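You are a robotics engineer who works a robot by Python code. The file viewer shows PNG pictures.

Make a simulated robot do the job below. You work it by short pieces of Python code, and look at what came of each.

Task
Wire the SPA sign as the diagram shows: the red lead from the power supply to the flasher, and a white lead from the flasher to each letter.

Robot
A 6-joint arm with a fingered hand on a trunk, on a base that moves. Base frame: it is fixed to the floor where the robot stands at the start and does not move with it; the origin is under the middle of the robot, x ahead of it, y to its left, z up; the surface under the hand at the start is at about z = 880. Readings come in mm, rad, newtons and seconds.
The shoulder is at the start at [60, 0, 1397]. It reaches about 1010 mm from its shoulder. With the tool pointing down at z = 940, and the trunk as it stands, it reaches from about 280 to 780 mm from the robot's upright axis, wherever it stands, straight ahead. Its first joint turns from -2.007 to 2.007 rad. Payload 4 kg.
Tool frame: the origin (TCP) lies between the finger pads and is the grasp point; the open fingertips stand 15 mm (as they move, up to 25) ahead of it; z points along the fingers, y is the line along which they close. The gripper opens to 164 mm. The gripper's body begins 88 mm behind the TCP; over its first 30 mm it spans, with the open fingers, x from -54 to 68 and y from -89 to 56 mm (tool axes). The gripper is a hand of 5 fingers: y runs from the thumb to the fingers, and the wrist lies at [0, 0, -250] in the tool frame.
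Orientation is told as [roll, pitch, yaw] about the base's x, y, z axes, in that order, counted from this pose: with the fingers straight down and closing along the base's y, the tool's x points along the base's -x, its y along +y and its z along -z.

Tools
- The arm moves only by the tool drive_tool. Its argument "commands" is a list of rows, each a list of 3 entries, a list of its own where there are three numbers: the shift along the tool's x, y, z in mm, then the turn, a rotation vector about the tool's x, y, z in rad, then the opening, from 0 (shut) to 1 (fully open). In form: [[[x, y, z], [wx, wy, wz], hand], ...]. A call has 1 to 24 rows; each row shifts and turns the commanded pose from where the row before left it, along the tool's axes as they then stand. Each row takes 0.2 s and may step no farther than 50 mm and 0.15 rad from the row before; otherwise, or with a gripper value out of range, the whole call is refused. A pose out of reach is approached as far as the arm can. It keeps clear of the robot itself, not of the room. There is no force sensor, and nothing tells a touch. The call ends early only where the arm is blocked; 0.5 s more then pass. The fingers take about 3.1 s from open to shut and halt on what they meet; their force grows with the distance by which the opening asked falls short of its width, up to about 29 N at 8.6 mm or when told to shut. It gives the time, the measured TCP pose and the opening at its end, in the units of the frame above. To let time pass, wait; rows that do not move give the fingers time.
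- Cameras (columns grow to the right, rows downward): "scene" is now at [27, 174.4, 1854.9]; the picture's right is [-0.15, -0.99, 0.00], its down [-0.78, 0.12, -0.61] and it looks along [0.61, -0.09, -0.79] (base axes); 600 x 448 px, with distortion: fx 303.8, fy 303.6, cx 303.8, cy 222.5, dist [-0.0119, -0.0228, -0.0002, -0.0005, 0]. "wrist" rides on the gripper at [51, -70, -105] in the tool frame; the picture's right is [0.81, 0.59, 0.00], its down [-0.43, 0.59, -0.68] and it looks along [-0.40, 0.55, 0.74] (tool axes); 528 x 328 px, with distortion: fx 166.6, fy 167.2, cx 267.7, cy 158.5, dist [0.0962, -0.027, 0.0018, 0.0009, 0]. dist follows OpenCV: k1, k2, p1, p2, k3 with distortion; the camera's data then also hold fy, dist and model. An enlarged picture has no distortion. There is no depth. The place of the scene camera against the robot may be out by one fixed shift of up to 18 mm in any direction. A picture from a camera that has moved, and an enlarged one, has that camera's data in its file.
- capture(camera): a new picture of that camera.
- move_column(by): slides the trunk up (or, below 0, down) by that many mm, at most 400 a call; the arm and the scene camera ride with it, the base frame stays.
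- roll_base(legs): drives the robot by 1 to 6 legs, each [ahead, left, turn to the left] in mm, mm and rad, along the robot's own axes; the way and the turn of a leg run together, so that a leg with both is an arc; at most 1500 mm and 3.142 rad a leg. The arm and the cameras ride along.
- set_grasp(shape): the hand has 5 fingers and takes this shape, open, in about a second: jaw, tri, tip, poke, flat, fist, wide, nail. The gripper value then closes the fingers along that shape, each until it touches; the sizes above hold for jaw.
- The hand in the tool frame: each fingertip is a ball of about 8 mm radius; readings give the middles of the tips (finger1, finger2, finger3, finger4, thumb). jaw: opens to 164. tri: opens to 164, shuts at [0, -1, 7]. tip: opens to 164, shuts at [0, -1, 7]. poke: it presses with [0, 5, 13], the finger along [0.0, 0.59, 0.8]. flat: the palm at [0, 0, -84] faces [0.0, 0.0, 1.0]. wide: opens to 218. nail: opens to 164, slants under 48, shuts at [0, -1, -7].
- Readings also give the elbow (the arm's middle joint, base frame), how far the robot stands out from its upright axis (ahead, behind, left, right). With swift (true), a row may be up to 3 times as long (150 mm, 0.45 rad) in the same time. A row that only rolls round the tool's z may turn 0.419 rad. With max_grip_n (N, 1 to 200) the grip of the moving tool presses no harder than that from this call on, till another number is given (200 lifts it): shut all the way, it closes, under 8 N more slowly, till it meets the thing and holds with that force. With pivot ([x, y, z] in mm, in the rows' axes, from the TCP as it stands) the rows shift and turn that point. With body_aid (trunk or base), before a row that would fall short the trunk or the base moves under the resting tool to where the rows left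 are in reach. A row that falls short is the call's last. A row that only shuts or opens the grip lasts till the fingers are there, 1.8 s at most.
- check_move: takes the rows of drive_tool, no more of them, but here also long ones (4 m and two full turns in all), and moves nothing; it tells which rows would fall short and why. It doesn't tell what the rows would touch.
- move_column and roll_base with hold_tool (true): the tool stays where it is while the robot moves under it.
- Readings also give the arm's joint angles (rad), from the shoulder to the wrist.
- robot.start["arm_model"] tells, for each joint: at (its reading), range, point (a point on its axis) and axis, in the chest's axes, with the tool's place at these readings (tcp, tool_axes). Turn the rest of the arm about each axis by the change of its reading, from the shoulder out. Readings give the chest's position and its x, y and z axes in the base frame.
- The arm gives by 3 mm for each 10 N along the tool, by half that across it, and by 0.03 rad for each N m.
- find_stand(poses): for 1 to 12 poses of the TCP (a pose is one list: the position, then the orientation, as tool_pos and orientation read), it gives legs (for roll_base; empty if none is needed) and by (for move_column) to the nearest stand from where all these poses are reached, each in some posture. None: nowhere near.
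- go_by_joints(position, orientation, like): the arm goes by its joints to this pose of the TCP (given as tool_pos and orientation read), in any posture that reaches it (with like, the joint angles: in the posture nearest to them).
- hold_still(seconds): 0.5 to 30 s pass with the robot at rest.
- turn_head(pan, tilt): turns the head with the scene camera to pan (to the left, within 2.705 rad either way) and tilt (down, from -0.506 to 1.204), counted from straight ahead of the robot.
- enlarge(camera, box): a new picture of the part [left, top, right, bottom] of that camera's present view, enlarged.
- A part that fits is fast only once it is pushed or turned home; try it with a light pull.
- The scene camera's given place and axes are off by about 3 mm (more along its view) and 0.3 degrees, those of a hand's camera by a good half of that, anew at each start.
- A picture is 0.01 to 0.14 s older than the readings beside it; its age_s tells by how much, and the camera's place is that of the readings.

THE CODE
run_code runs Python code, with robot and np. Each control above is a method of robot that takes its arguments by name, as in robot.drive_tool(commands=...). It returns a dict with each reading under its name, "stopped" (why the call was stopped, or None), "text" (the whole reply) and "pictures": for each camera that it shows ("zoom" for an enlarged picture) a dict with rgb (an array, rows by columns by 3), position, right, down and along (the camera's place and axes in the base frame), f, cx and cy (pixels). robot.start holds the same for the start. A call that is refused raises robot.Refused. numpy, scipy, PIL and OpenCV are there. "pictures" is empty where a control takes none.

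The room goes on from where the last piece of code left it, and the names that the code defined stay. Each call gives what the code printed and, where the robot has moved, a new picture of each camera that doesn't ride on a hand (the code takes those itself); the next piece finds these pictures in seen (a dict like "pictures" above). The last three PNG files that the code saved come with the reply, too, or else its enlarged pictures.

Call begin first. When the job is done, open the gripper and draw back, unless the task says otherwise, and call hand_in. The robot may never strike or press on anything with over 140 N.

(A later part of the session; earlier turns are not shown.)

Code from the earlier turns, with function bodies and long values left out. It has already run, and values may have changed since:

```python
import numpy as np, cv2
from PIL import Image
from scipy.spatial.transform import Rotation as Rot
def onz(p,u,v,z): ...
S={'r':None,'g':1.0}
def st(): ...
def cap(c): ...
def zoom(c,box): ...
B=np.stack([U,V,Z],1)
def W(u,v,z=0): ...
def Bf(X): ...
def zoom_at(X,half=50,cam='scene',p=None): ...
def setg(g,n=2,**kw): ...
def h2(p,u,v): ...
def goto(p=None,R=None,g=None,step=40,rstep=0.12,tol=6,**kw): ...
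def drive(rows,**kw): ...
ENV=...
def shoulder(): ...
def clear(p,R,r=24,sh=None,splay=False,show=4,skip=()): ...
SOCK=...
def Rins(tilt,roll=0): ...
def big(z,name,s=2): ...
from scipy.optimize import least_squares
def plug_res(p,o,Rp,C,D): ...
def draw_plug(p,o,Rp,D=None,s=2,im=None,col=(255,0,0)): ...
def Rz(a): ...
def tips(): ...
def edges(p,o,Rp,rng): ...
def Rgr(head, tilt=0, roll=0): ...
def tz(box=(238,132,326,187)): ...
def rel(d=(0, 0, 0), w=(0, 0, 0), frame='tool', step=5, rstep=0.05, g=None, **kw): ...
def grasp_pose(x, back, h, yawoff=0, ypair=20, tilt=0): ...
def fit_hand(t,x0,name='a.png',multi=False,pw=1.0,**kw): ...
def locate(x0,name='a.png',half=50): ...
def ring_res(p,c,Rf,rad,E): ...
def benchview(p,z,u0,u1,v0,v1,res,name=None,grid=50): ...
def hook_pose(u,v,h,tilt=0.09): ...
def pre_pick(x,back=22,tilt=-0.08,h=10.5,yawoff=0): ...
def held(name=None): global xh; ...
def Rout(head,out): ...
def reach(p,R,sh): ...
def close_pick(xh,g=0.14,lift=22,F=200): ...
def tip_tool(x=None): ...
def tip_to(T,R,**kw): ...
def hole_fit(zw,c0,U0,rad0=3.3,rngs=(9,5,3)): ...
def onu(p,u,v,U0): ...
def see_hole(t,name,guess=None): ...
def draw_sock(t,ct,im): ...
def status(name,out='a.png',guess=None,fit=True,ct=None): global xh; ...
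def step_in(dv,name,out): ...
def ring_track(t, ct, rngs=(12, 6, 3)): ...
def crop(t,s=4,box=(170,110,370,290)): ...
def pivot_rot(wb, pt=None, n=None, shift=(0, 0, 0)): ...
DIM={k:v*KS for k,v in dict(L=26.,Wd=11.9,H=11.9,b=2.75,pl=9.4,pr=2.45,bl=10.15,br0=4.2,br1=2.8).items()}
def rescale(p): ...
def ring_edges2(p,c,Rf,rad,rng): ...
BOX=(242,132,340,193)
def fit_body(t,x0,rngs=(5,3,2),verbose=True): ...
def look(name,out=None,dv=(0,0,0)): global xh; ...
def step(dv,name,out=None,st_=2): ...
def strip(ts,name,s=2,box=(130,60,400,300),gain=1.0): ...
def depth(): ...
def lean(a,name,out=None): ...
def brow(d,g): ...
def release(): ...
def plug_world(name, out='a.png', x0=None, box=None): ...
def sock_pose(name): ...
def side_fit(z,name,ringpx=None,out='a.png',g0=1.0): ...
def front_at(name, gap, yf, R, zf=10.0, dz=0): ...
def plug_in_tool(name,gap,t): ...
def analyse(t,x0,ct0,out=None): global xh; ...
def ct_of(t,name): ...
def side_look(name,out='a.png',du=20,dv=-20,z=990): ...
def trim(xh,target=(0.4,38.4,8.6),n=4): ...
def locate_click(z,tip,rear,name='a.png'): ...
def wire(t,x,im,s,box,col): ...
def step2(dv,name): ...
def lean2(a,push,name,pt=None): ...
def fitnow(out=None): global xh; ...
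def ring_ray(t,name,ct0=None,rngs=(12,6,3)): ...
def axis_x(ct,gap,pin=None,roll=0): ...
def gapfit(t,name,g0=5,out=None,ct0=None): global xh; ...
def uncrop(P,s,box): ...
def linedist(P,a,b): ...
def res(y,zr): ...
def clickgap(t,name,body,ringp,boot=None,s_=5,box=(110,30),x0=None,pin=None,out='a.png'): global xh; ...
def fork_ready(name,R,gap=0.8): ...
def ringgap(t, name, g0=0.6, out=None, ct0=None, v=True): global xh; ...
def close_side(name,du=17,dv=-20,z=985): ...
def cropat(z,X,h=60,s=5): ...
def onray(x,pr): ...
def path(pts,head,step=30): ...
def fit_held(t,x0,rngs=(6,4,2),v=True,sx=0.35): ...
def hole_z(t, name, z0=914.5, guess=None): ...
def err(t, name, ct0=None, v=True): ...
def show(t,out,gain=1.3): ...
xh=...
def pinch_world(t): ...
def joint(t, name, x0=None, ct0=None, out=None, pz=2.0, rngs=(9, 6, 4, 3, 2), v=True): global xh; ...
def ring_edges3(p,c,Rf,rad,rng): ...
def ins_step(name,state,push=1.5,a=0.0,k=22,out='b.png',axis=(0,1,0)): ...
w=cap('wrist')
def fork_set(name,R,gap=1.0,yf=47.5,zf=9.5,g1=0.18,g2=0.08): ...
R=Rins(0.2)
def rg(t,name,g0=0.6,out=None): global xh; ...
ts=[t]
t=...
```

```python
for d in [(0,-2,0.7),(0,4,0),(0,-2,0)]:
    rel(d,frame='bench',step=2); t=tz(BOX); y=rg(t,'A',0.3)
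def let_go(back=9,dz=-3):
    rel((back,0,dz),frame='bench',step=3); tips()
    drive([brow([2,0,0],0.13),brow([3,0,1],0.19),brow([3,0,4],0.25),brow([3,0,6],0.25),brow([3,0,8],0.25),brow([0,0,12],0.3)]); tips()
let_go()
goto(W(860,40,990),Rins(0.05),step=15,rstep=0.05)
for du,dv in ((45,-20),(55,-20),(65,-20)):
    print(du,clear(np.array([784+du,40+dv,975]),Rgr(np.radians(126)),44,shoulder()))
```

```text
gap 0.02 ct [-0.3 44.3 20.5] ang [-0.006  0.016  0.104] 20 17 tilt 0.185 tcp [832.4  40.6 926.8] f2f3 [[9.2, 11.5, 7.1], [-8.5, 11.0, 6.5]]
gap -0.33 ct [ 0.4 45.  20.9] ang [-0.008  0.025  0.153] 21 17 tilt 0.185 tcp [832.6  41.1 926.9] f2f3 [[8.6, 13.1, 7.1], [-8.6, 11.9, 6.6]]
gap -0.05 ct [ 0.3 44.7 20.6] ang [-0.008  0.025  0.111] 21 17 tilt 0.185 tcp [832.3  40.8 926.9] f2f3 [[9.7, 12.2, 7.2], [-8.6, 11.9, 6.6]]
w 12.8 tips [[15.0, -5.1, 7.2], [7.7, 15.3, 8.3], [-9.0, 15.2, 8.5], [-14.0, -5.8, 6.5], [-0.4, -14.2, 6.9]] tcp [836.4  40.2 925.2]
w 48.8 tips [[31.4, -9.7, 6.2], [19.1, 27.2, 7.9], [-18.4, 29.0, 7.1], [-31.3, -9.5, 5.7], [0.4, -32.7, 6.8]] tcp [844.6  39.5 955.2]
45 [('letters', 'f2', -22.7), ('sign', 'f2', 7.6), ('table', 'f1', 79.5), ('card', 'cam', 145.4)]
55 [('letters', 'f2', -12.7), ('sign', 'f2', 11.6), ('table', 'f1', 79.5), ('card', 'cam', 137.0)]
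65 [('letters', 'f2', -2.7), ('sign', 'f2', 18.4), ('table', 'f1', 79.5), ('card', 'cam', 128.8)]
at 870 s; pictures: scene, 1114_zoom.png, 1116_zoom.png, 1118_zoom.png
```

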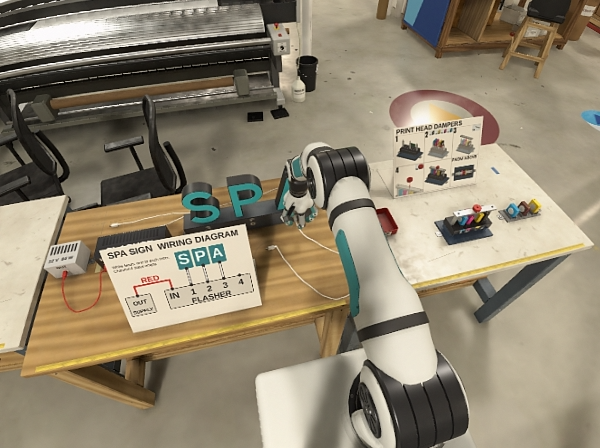

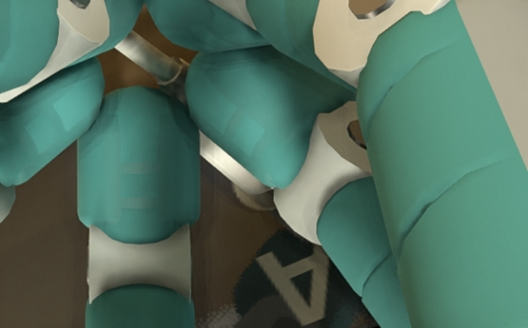

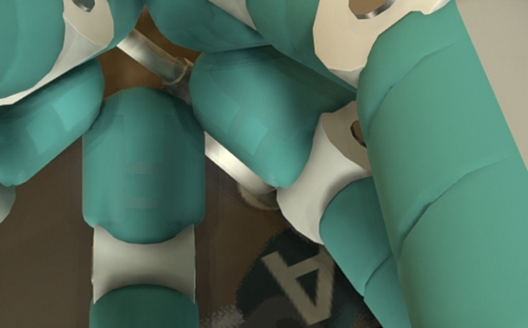

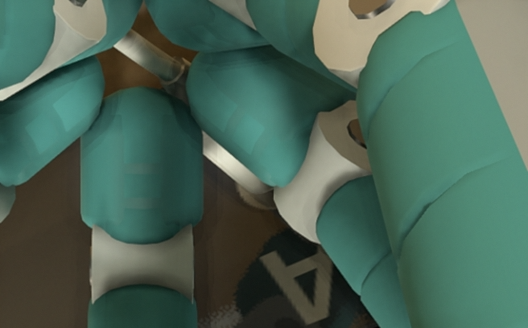

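```python
def sign_side(name,z=975,dv=15,du=84,out='a.png'):
    c=np.array(SOCK[name],float); R=Rgr(np.radians(80)); p=np.array([c[0]+du,c[1]+dv,z]); cl=clear(p,R,33,shoulder()); print(cl); assert cl[0][2]>4
    setg(0.3,1); goto(W(p[0]+12,p[1],z+10),Rgr(np.radians(130)),step=15,rstep=0.1); goto(W(*p),R,step=15,rstep=0.1)
    w=cap('wrist'); print('cam',Bf(w['position'])); zz=zoom_at(W(c[0]+15,c[1],c[2]),40,'wrist',w); side_fit(zz,name,out=out,g0=0.5); return zz
za=sign_side('A')
Image.fromarray(cropat(za,W(*SOCK['A']),70,6)).save('b.png')
w=cap('wrist'); big(w,'c.png',2)
```

```text
[('letters', 'cam', 3.8), ('sign', 'f1', 37.9), ('table', 'f1', 79.5), ('card', 'palm', 176.7)]
Traceback (most recent call last):
  File "code150", line 5, in <module>
    za=sign_side('A')
  File "code150", line 2, in sign_side
    c=np.array(SOCK[name],float); R=Rgr(np.radians(80)); p=np.array([c[0]+du,c[1]+dv,z]); cl=clear(p,R,33,shoulder()); print(cl); assert cl[0][2]>4
                                                                                                                                         ^^^^^^^^^^
AssertionError
at 870 s; pictures: none, as the robot has not moved
```

```python
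za=sign_side('A',du=90)
Image.fromarray(cropat(za,W(*SOCK['A']),70,6)).save('b.png')
w=cap('wrist'); big(w,'c.png',2)
```

```text
[('letters', 'cam', 9.8), ('sign', 'f1', 42.6), ('table', 'f1', 79.5), ('card', 'palm', 173.8)]
cam [ 810.224   -5.742 1079.4  ]
side fit [ 1.611  0.042  0.015 -0.023 -2.843  9.943] (168, 0.03577086819210651) front face [785.809  37.081 924.676]
Traceback (most recent call last):
  File "code151", line 2, in <module>
    Image.fromarray(cropat(za,W(*SOCK['A']),70,6)).save('b.png')
                    ~~~~~~^^^^^^^^^^^^^^^^^^^^^^^
  File "code117", line 6, in cropat
    u,v=np.round(proj(z,X)[0]).astype(int); return crop(z,s,(u-h,v-h,u+h,v+h))
                                                   ~~~~^^^^^^^^^^^^^^^^^^^^^^^
  File "code69", line 3, in crop
    a=np.asarray(t['rgb'])[box[1]:box[3],box[0]:box[2]]; return cv2.resize(a,None,fx=s,fy=s,interpolation=cv2.INTER_CUBIC)
                                                                ~~~~~~~~~~^^^^^^^^^^^^^^^^^^^^^^^^^^^^^^^^^^^^^^^^^^^^^^^^
cv2.error: OpenCV(4.12.0) /io/opencv/modules/imgproc/src/resize.cpp:4208: error: (-215:Assertion failed) !ssize.empty() in function 'resize'
at 875 s; pictures: scene, a.png
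```

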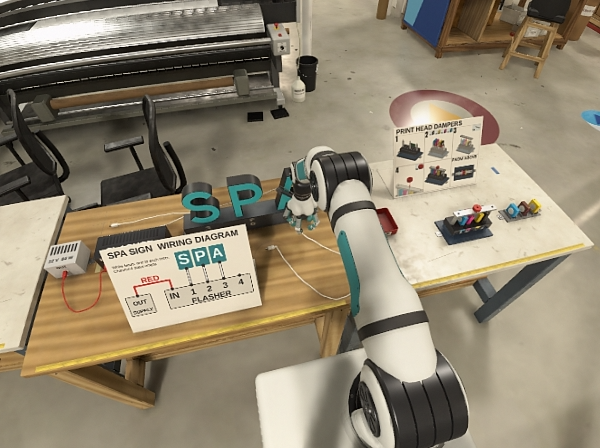

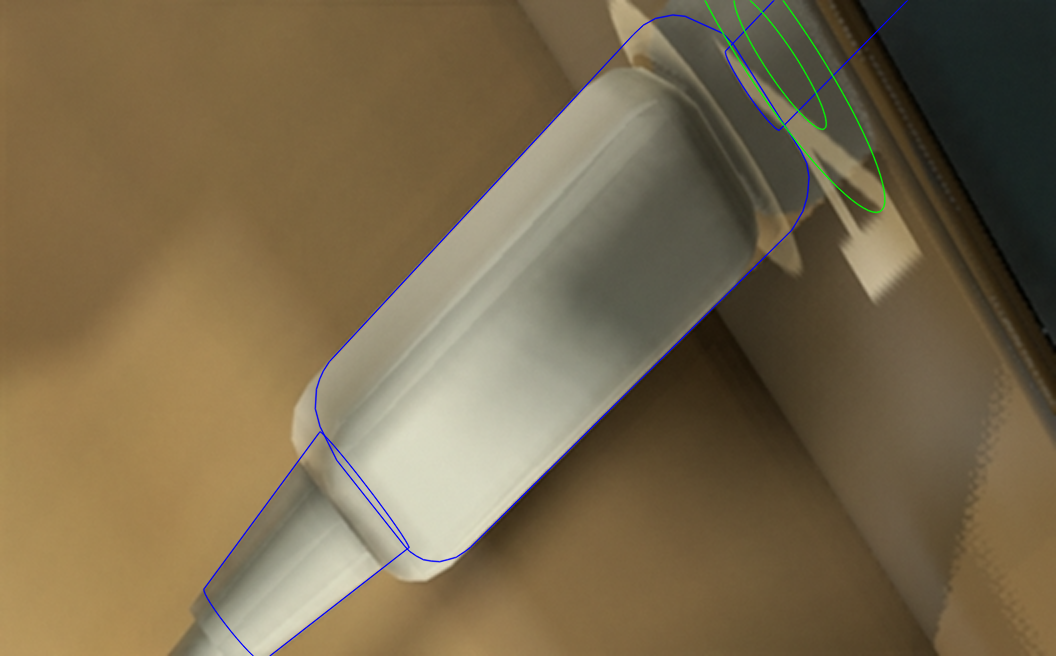

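```python
w=cap('wrist'); big(w,'c.png',2)
za=zoom_at(W(*SOCK['A']),44,'wrist',w); big(za,'a.png',2)
goto(W(900,40,1000),Rgr(np.radians(130)),step=15,rstep=0.1)
goto(W(930,20,1010),Rgr(np.radians(200)),step=15,rstep=0.1)
goto(W(905,-40,965),Rgr(np.radians(265),-0.1),step=15,rstep=0.1)
w=cap('wrist'); big(w,'b.png',2); st()
```

```text
{'clock': 883.0, 'tool_pos': [876.2, 227.6, 964.2], 'orientation': [-0.103, 0.0, -2.936], 'gripper_width': 48.6, 'joint angles': [-0.185, 1.208, 0.0, 1.197, -0.141, 0.768, -1.192], 'robot x, y, heading': [1510.2, 521.3, -2.848], 'trunk travel left (down, up)': [-929.0, 61.0], 'stands out': [765.0, 335.0, 308.0, 315.0]}
at 883 s; pictures: scene, c.png, a.png, b.png
```

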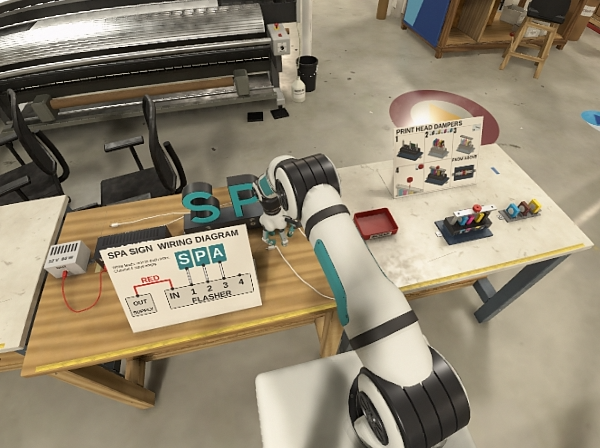

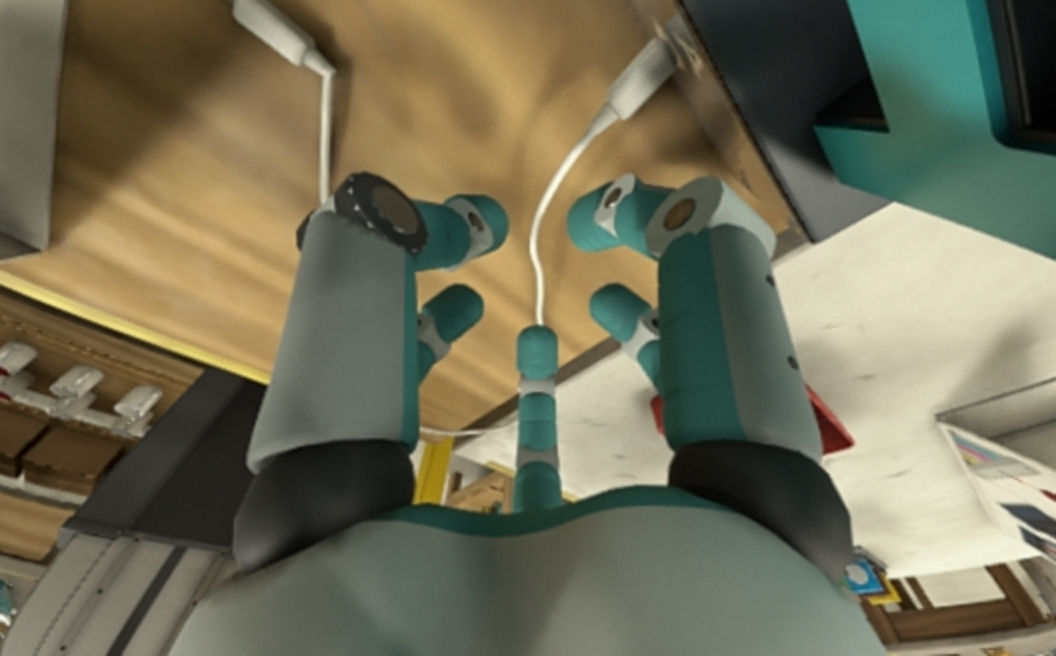

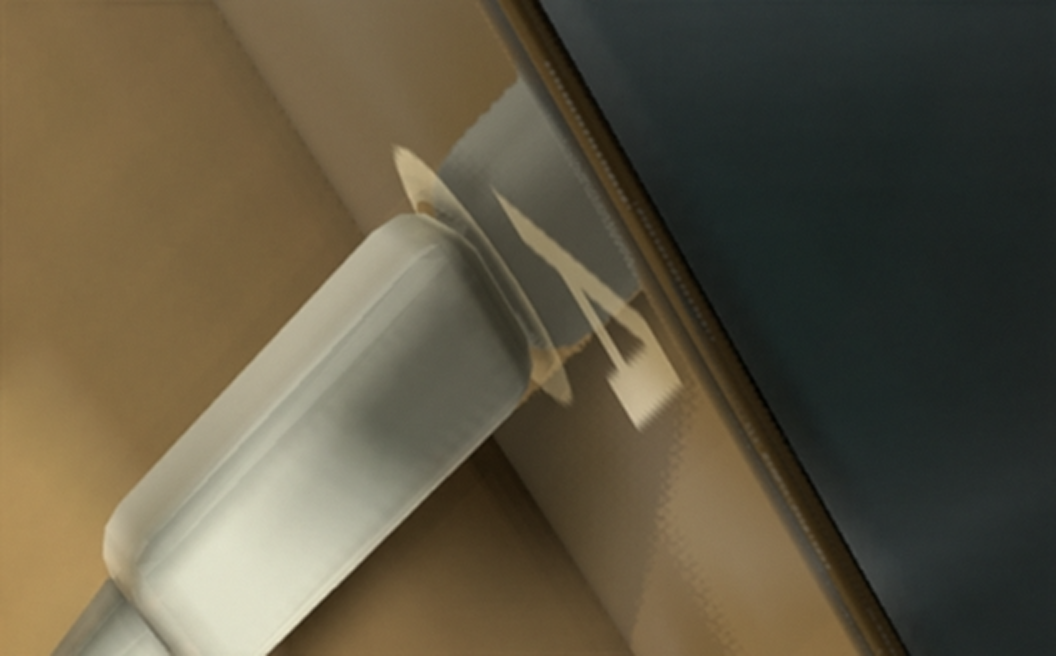

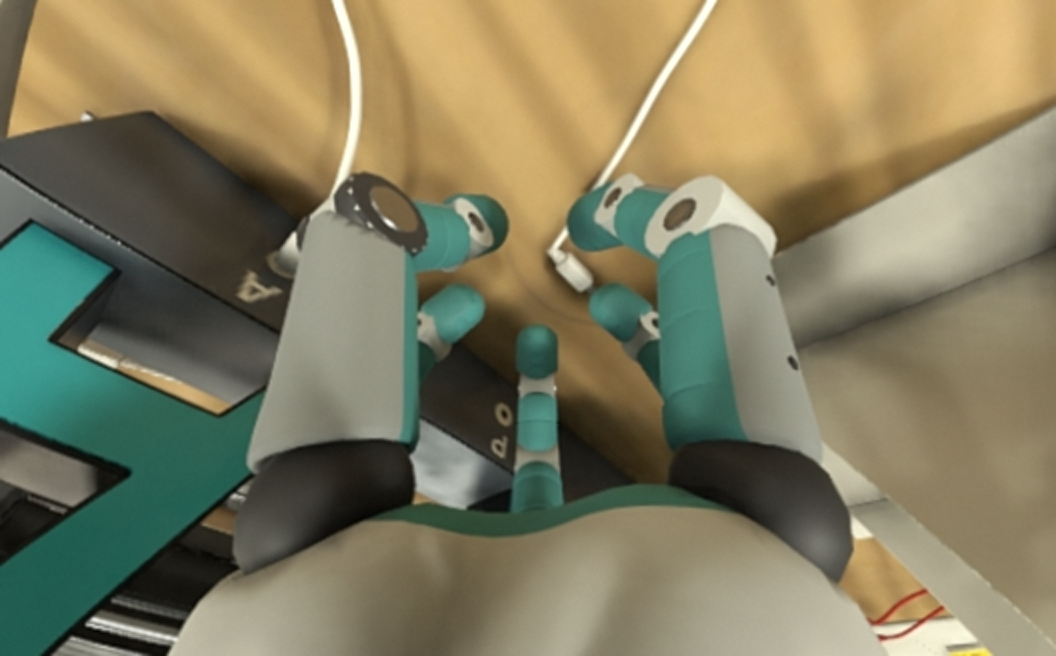

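```python
setg(0.27,max_grip_n=200)
w=cap('wrist'); a=Bf(onz(*h2(w,590,290),886)); b=Bf(onz(*h2(w,552,252),886)); print(a,b)
x0=np.array([a[0],a[1],np.arctan2(a[1]-b[1],a[0]-b[0])]); print(x0)
p,R=grasp_pose(x0,19,55,tilt=-0.1); goto(p,R,step=15)
x=locate(x0,'a.png'); w=cap('wrist'); big(w,'b.png',2)
```

```text
[897.555 -95.746 886.   ] [895.72  -57.875 886.   ]
[897.555 -95.746  -1.522]
plug [897.816 -90.09   -1.51 ] 0.75 (88, 0.25944240975743094)
at 885 s; pictures: scene, a.png, b.png
```

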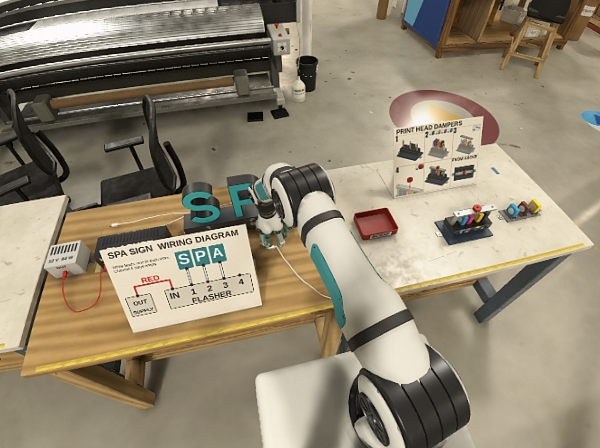

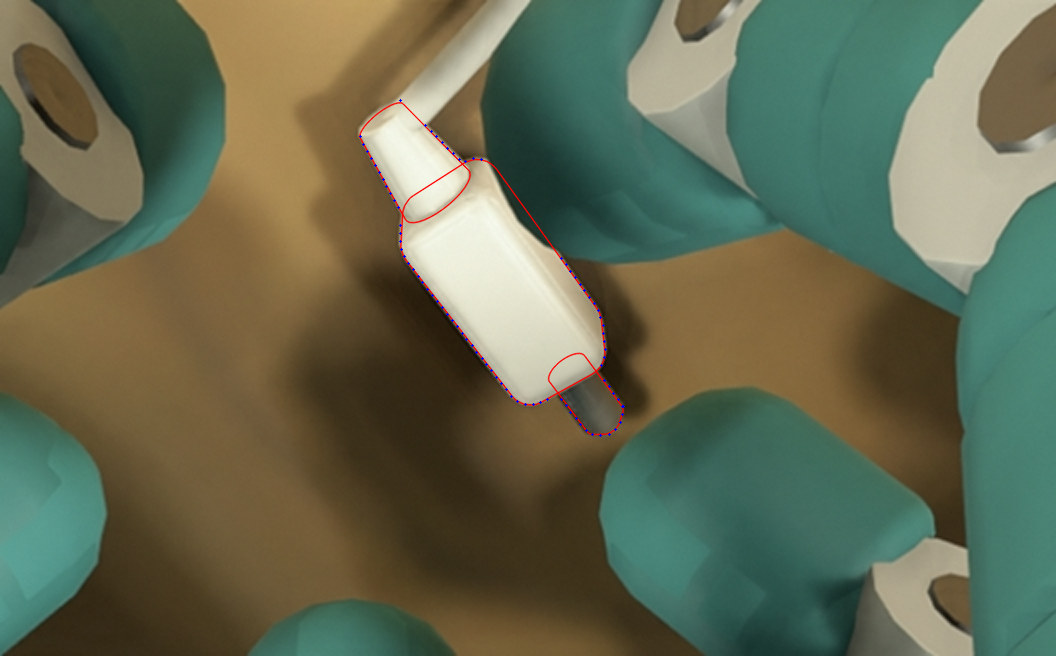

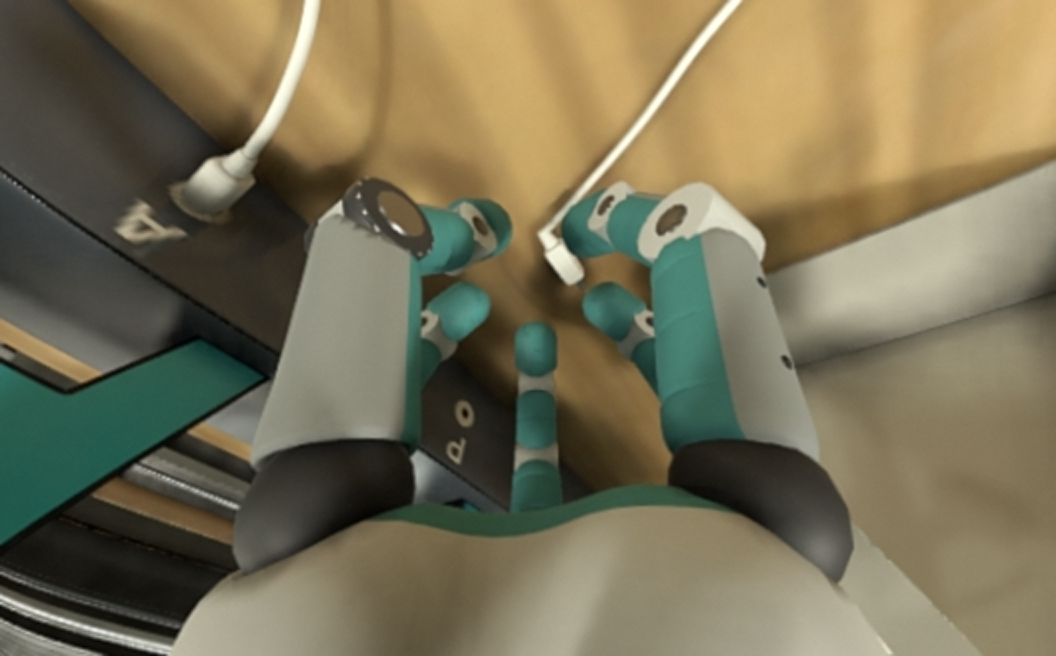

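```python
ENV['flasher']=((750,-701,880),(848,-447,950))
SOCK['c1']=(848,-614.5,914.7); SOCK['c2']=(848,-569.5,914.7); SOCK['c3']=(848,-524.5,914.7); SOCK['c4']=(848,-479.5,914.7)
def room(name,tilt,roll,sh,r=18.5,zf=None):
    R=Rins(tilt,roll); c=np.array(SOCK[name],float); Rq=B.T@R
    def tcp(y): return c-Rq@np.array([0.5,y,11+(y-18)*np.tan(tilt)])
    y=55.
    while y>25:
        cl=dict((k,d) for k,n,d in clear(tcp(y),R,r,None,show=9))
        if min(cl['flasher'],cl['sign'],cl['letters'])<0: break
        y-=0.5
    far=[x for x in clear(tcp(52),R,28,sh,show=9) if x[0] in ('card','table','foot')]
    return y,far[:3]
for name in ('c3','c2','c1'):
  for roll in ((0.3,0.4,0.5,0.6) if name=='c3' else (0.15,0.3,0.4) if name=='c2' else (0,0.1,0.2)):
    for tilt in (0.05,0.15,0.25,0.35):
        print(name,roll,tilt,room(name,tilt,roll,np.array([1540,-800,1400.])))
print((B.T@Rins(0,0.4)).round(2))
```

```text
c3 0.3 0.05 (46.0, [('card', 'wrist', 17.0), ('table', 'f1', 21.0), ('foot', 'th', 24.0)])
c3 0.3 0.15 (40.0, [('card', 'wrist', -4.1), ('table', 'f1', 18.5), ('foot', 'th', 19.6)])
c3 0.3 0.25 (35.0, [('card', 'wrist', -18.7), ('foot', 'th', 15.2), ('table', 'f1', 15.9)])
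c3 0.3 0.35 (30.0, [('card', 'wrist', -18.2), ('foot', 'th', 10.9), ('table', 'f1', 13.3)])
c3 0.4 0.05 (47.0, [('table', 'f1', 18.5), ('foot', 'f1', 22.7), ('card', 'wrist', 30.5)])
c3 0.4 0.15 (41.5, [('card', 'wrist', 13.5), ('table', 'f1', 16.0), ('foot', 'th', 19.7)])
c3 0.4 0.25 (36.0, [('card', 'wrist', 3.0), ('table', 'f1', 13.5), ('foot', 'th', 15.5)])
c3 0.4 0.35 (30.0, [('card', 'wrist', 1.0), ('table', 'f1', 11.1), ('foot', 'th', 11.4)])
c3 0.5 0.05 (47.0, [('table', 'f1', 16.0), ('foot', 'f1', 20.8), ('card', 'th', 38.9)])
c3 0.5 0.15 (41.5, [('table', 'f1', 13.6), ('foot', 'f1', 17.9), ('card', 'wrist', 34.1)])
c3 0.5 0.25 (36.0, [('table', 'f1', 11.3), ('foot', 'f1', 14.3), ('card', 'wrist', 25.7)])
c3 0.5 0.35 (30.5, [('table', 'f1', 9.0), ('foot', 'f1', 10.6), ('card', 'palm', 19.1)])
c3 0.6 0.05 (47.0, [('table', 'f1', 13.6), ('foot', 'f1', 17.7), ('card', 'th', 39.5)])
c3 0.6 0.15 (41.5, [('table', 'f1', 11.4), ('foot', 'f1', 14.4), ('card', 'th', 35.8)])
c3 0.6 0.25 (36.0, [('table', 'f1', 9.2), ('foot', 'f1', 11.0), ('card', 'th', 31.8)])
c3 0.6 0.35 (30.5, [('table', 'f1', 7.0), ('foot', 'f1', 7.4), ('card', 'th', 27.7)])
c2 0.15 0.05 (43.5, [('card', 'wrist', 23.7), ('foot', 'th', 24.2), ('table', 'f1', 24.9)])
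c2 0.15 0.15 (38.5, [('card', 'wrist', 4.8), ('foot', 'th', 19.5), ('table', 'f1', 22.3)])
c2 0.15 0.25 (34.0, [('card', 'wrist', -7.8), ('foot', 'th', 15.0), ('table', 'th', 18.9)])
c2 0.15 0.35 (29.5, [('card', 'wrist', -7.5), ('foot', 'th', 10.5), ('table', 'th', 14.4)])
c2 0.3 0.05 (46.0, [('table', 'f1', 21.0), ('foot', 'th', 24.2), ('card', 'wrist', 47.8)])
c2 0.3 0.15 (40.0, [('table', 'f1', 18.5), ('foot', 'th', 19.7), ('card', 'wrist', 33.8)])
c2 0.3 0.25 (35.0, [('foot', 'th', 15.2), ('table', 'f1', 15.9), ('card', 'wrist', 25.2)])
c2 0.3 0.35 (30.0, [('foot', 'th', 10.9), ('table', 'f1', 13.3), ('card', 'wrist', 23.9)])
c2 0.4 0.05 (47.0, [('table', 'f1', 18.5), ('foot', 'th', 24.2), ('card', 'f4', 62.5)])
c2 0.4 0.15 (41.5, [('table', 'f1', 16.0), ('foot', 'th', 19.8), ('card', 'wrist', 55.2)])
c2 0.4 0.25 (36.0, [('table', 'f1', 13.5), ('foot', 'th', 15.5), ('card', 'wrist', 47.9)])
c2 0.4 0.35 (30.0, [('table', 'f1', 11.1), ('foot', 'th', 11.4), ('card', 'palm', 43.3)])
c1 0 0.05 (42.0, [('table', 'th', 27.9), ('card', 'wrist', 28.4), ('foot', 'f4', 36.4)])
c1 0 0.15 (37.5, [('card', 'wrist', 11.1), ('table', 'th', 23.3), ('foot', 'f4', 34.2)])
c1 0 0.25 (33.0, [('card', 'wrist', 0.5), ('table', 'th', 18.7), ('foot', 'f4', 31.6)])
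c1 0 0.35 (29.5, [('card', 'wrist', 1.3), ('table', 'th', 14.2), ('foot', 'f4', 28.6)])
c1 0.1 0.05 (43.0, [('table', 'f1', 26.2), ('foot', 'f4', 38.6), ('card', 'wrist', 45.9)])
c1 0.1 0.15 (38.0, [('table', 'th', 23.3), ('card', 'wrist', 31.9), ('foot', 'f4', 36.3)])
c1 0.1 0.25 (34.0, [('table', 'th', 18.8), ('card', 'wrist', 23.6), ('foot', 'f4', 33.9)])
c1 0.1 0.35 (29.5, [('table', 'th', 14.3), ('card', 'wrist', 23.4), ('foot', 'f4', 31.2)])
c1 0.2 0.05 (44.5, [('table', 'f1', 23.6), ('foot', 'f4', 41.0), ('card', 'wrist', 65.7)])
c1 0.2 0.15 (39.0, [('table', 'f1', 21.0), ('foot', 'f4', 38.5), ('card', 'wrist', 53.9)])
c1 0.2 0.25 (34.0, [('table', 'f1', 18.3), ('foot', 'f4', 36.0), ('card', 'wrist', 46.8)])
c1 0.2 0.35 (30.0, [('table', 'th', 14.5), ('foot', 'f4', 33.5), ('card', 'wrist', 45.8)])
[[ 0.   -1.   -0.  ]
 [-0.92 -0.    0.39]
 [-0.39 -0.   -0.92]]
at 885 s; pictures: none, as the robot has not moved
```

```python
PINCH=np.array([0.6,18,10.5])
xt,xh=pre_pick(x,back=19.5,tilt=-0.16,h=11)
xh=trim(xh,(0.4,39.0,7.2))
t=tz(); xh=fit_hand(t,xh,'a.png',pw=0.05); w=cap('wrist'); big(zoom('wrist',(218,90,338,190)),'b.png',2)
```

```text
clear [('card', 'fore', 32.9), ('sign', 'f4', 44.8), ('letters', 'f4', 52.4), ('flasher', 'palm', 330.4)]
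plug [899.235 -89.483  -1.514] 0.69 (77, 0.18923024913803582)
in hand [ 1.807 41.937 20.382 -0.002 -0.158  0.003] tip [ 1.827 51.043 18.932] 100 (104, 0.03205722612813281)
rel [ 0.977 43.258 22.181  0.001 -0.162  0.   ] (103, 0.31590169836475185)
w 43.7 tips [[28.0, -8.8, 6.1], [17.1, 23.6, 6.5], [-17.4, 25.2, 7.1], [-28.7, -9.2, 7.9], [0.2, -29.7, 7.1]] tcp [899.5 -52.6 900.6]
in hand [-0.11  37.965  7.046 -0.003 -0.16   0.019] tip [-0.084 47.069  5.577] 127 (136, 0.0225504218693883)
in hand [ 0.247 39.151  7.433 -0.003 -0.161  0.019] tip [ 0.276 48.253  5.957] 125 (136, 0.06553032520142717)
w 43.7 tips [[28.0, -8.8, 6.1], [17.1, 23.6, 6.5], [-17.4, 25.2, 7.1], [-28.7, -9.2, 7.9], [0.2, -29.7, 7.1]] tcp [897.7 -50.9 902.2]
in hand [ 0.245 39.14   7.425 -0.003 -0.16   0.019] tip [ 0.269 48.244  5.954] 127 (136, 0.07277653683088145)
at 888 s; pictures: scene, a.png, b.png
```

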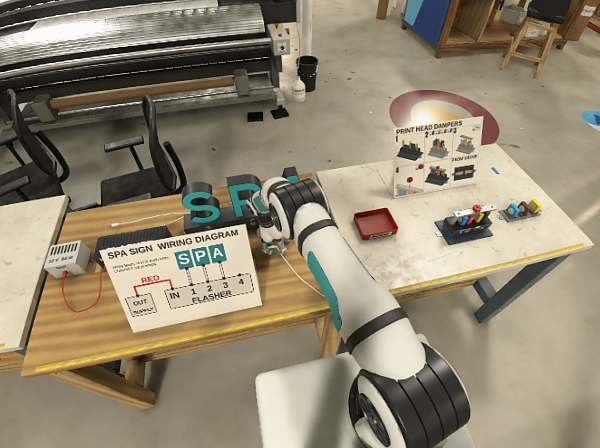

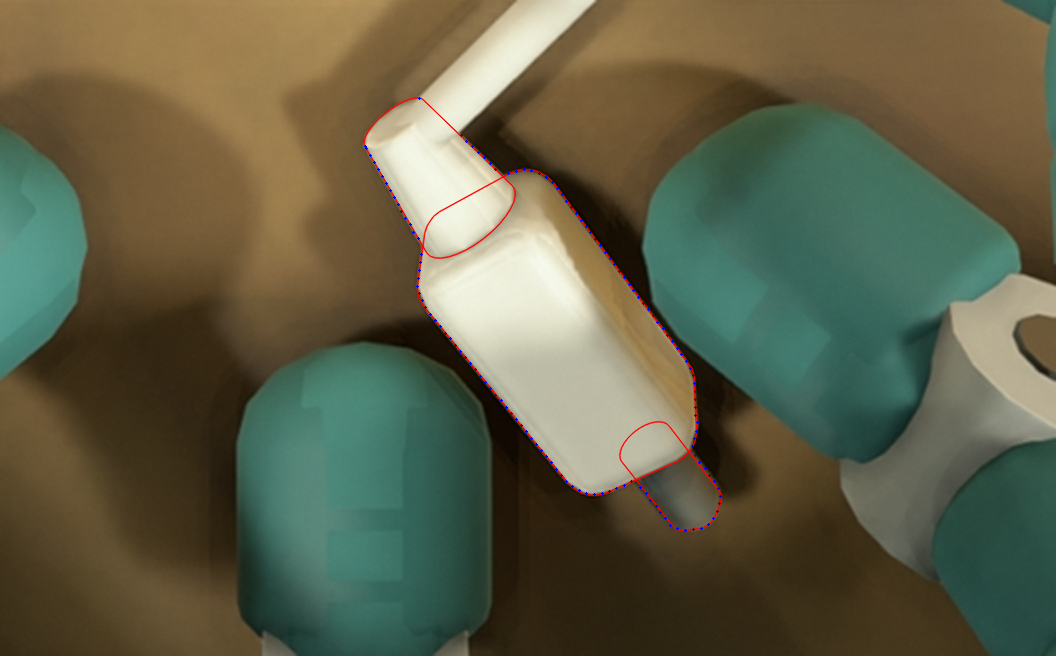

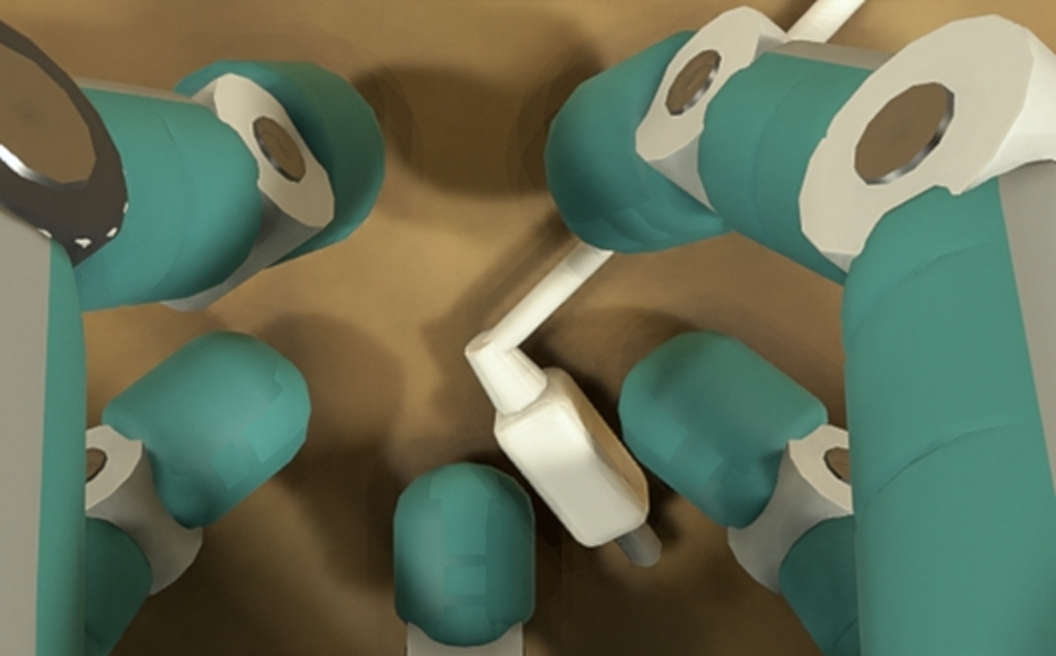

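```python
xh=close_pick(xh,g=0.12,F=8)
```

```text
w 24.3 tips [[11.4, -4.0, 2.2], [12.3, 10.1, 2.8], [-11.8, 10.2, 3.8], [-9.9, -3.1, 1.2], [0.4, -12.6, 2.7]] tcp [897.7 -51.  902.2]
in hand [ 0.849 30.415  7.668 -0.031 -0.038  0.017] tip [ 1.138 39.625  7.314] 40 (47, 0.16256273570790708)
w 21.7 tips [[10.6, -4.0, 2.0], [8.0, 8.8, 3.1], [-8.8, 9.3, 2.4], [-8.9, -2.6, 2.4], [0.4, -12.6, 2.7]] tcp [897.5 -50.4 922.8]
Traceback (most recent call last):
  File "code156", line 1, in <module>
    xh=close_pick(xh,g=0.12,F=8)
  File "code62", line 8, in close_pick
    rel((0,0,lift),frame='bench',step=8); tips(); t=tz(); xh=fit_hand(t,xh,'c.png',multi=True,pw=0.3); S['ref']=t
                                                             ~~~~~~~~^^^^^^^^^^^^^^^^^^^^^^^^^^^^^^^^
  File "code36", line 19, in fit_hand
    sc=(np.abs(plug_res(t,*hand_pose(x),Cs[0],DIM))<0.7).sum()
               ~~~~~~~~^^^^^^^^^^^^^^^^^^^^^^^^^^^
  File "code26", line 34, in plug_res
    return np.concatenate(out)
           ~~~~~~~~~~~~~~^^^^^
ValueError: need at least one array to concatenate
at 891 s; pictures: scene, b.png
```

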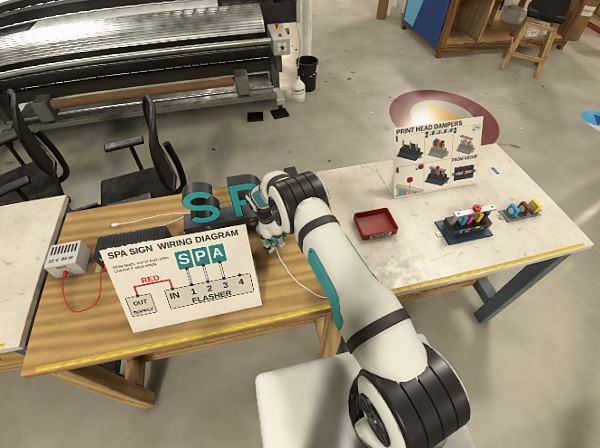

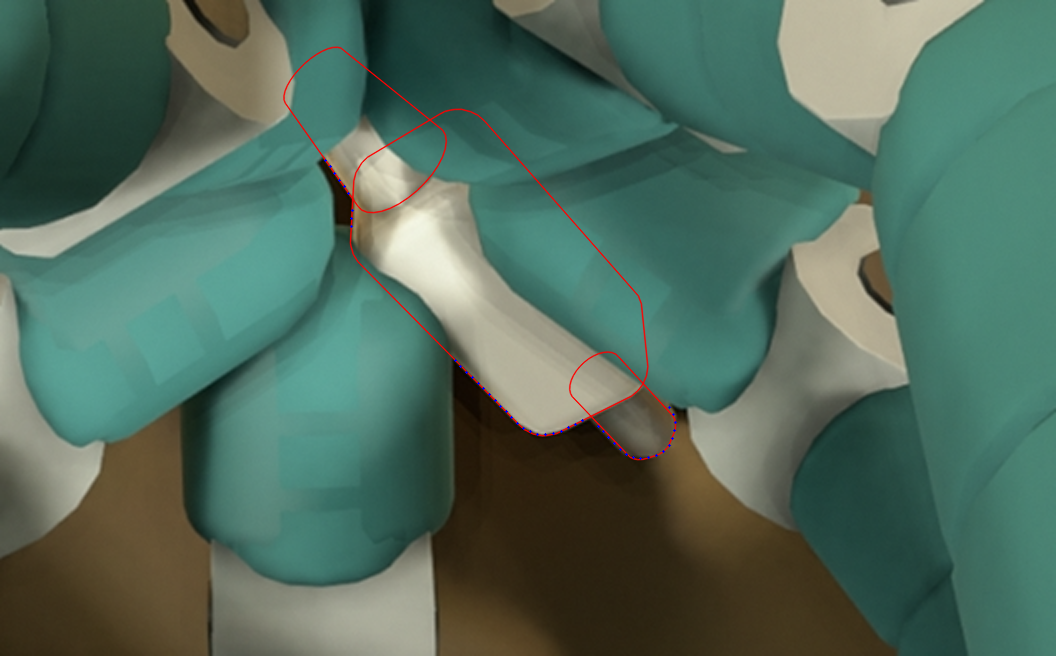

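```python
w=cap('wrist'); big(w,'b.png',2); big(zoom('wrist',(218,90,338,190)),'a.png',2)
```

```text
at 891 s; pictures: b.png, a.png
```

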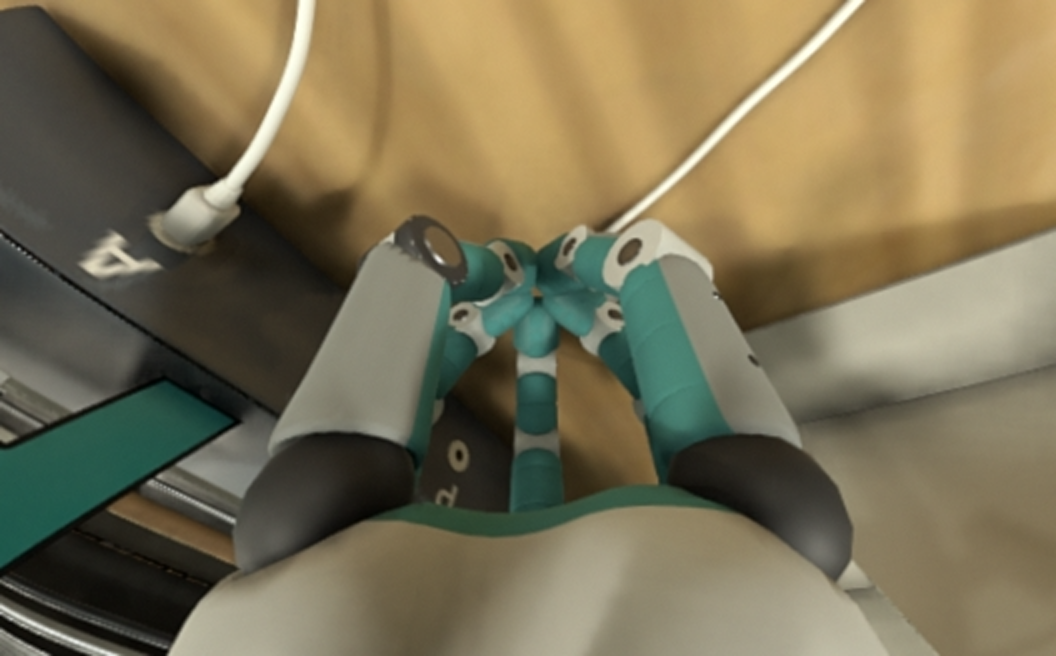

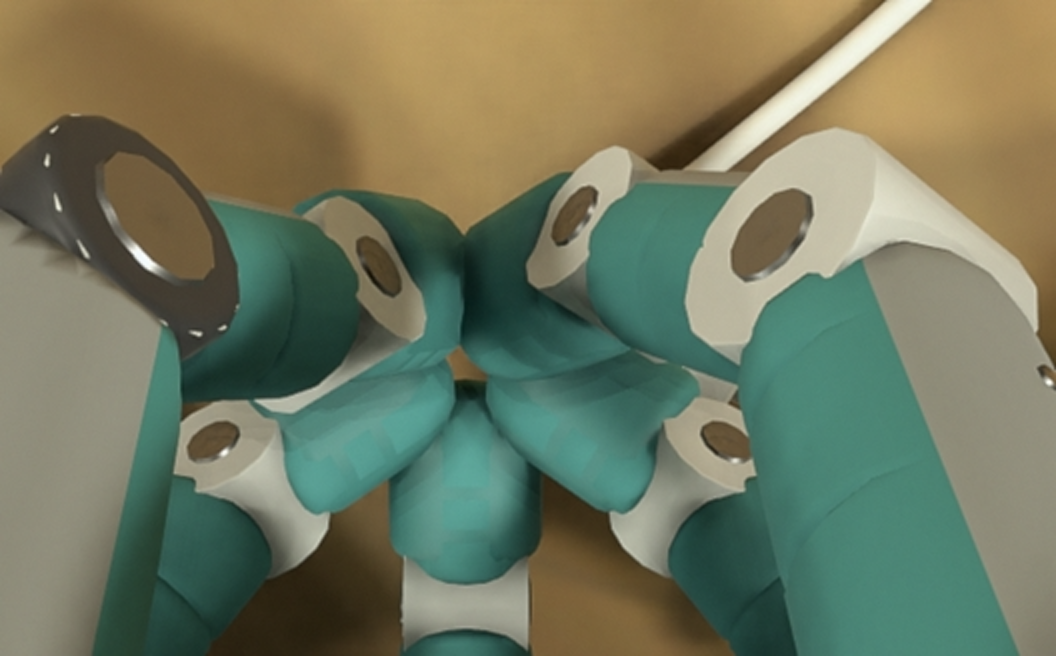

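```python
setg(0.27,1,max_grip_n=200); rel((0,0,20),frame='bench',step=10)
x=locate(np.array([898,-84,-1.51]),'a.png'); w=cap('wrist'); big(w,'b.png',2)
```

```text
plug [897.818 -68.104  -1.878] 0.22 (28, 0.11964118528693976)
at 893 s; pictures: scene, a.png, b.png
```

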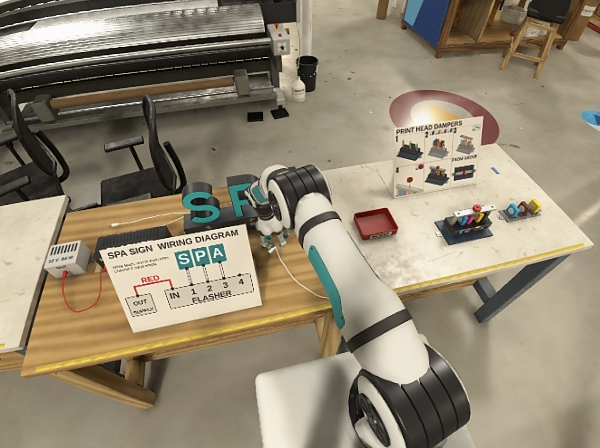

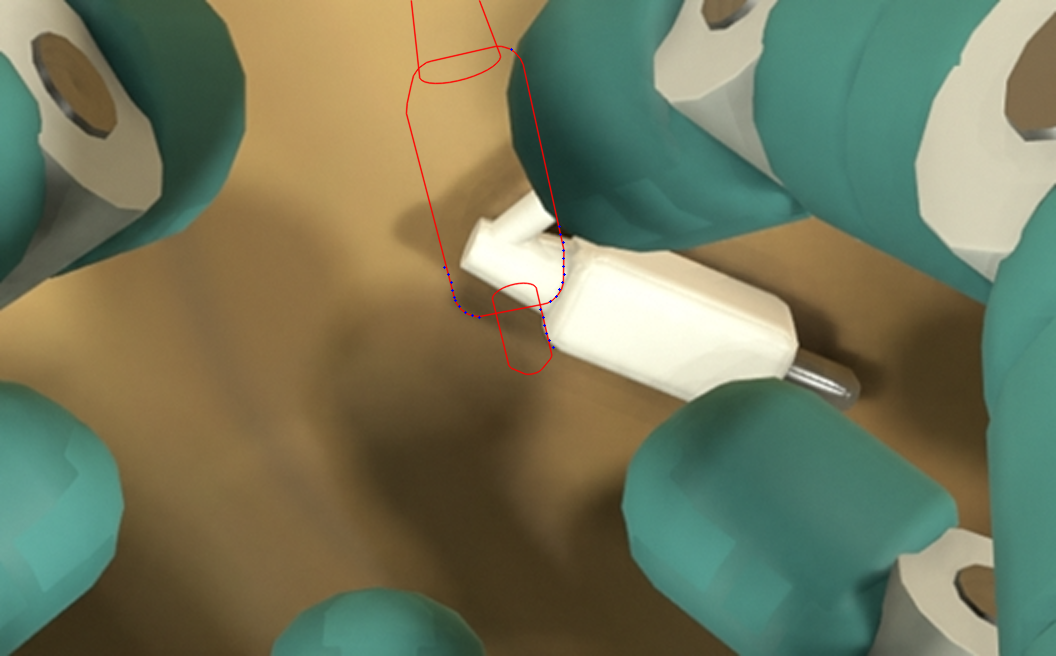

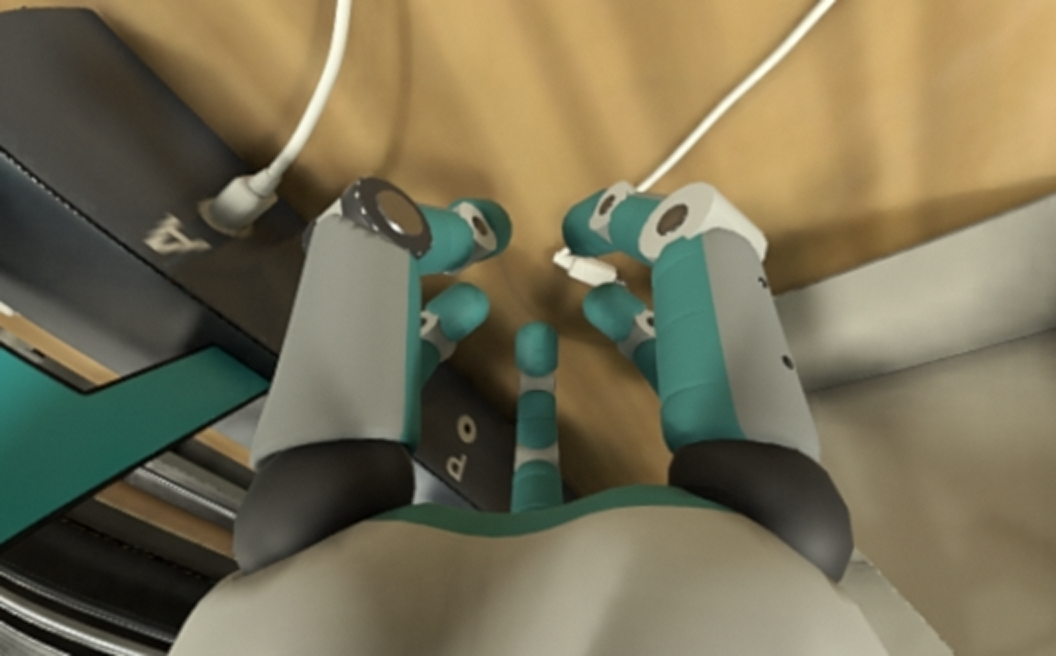

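```python
x=locate_click(S['lastz'],(858,395),(470,243),'a.png')
p,R=grasp_pose(x,19,60,tilt=-0.1); print(clear(Bf(p),R,31,shoulder())); p2,R2=grasp_pose(x,19,11,tilt=-0.1); print(clear(Bf(p2),R2,31,shoulder()))
goto(p,R,step=15); setg(0.4,1)
x=locate(x,'a.png'); w=cap('wrist'); z=zoom_at(W(x[0]+10,x[1]+30,885),80,'wrist',w)
benchview(z,884,x[0]-50,x[0]+90,x[1]-30,x[1]+110,0.16,'b.png',grid=10)
```

```text
plug [918.107 -89.606  -0.934] (77, 0.24123320722641436)
[('card', 'wrist', 50.4), ('table', 'f2', 51.0), ('letters', 'f4', 54.8), ('sign', 'f4', 56.5)]
[('table', 'f2', 2.0), ('card', 'wrist', 34.6), ('foot', 'f3', 44.4), ('sign', 'f4', 47.8)]
plug [918.226 -89.884  -0.939] 0.86 (99, 0.2559511059805954)
at 895 s; pictures: scene, a.png, b.png
```

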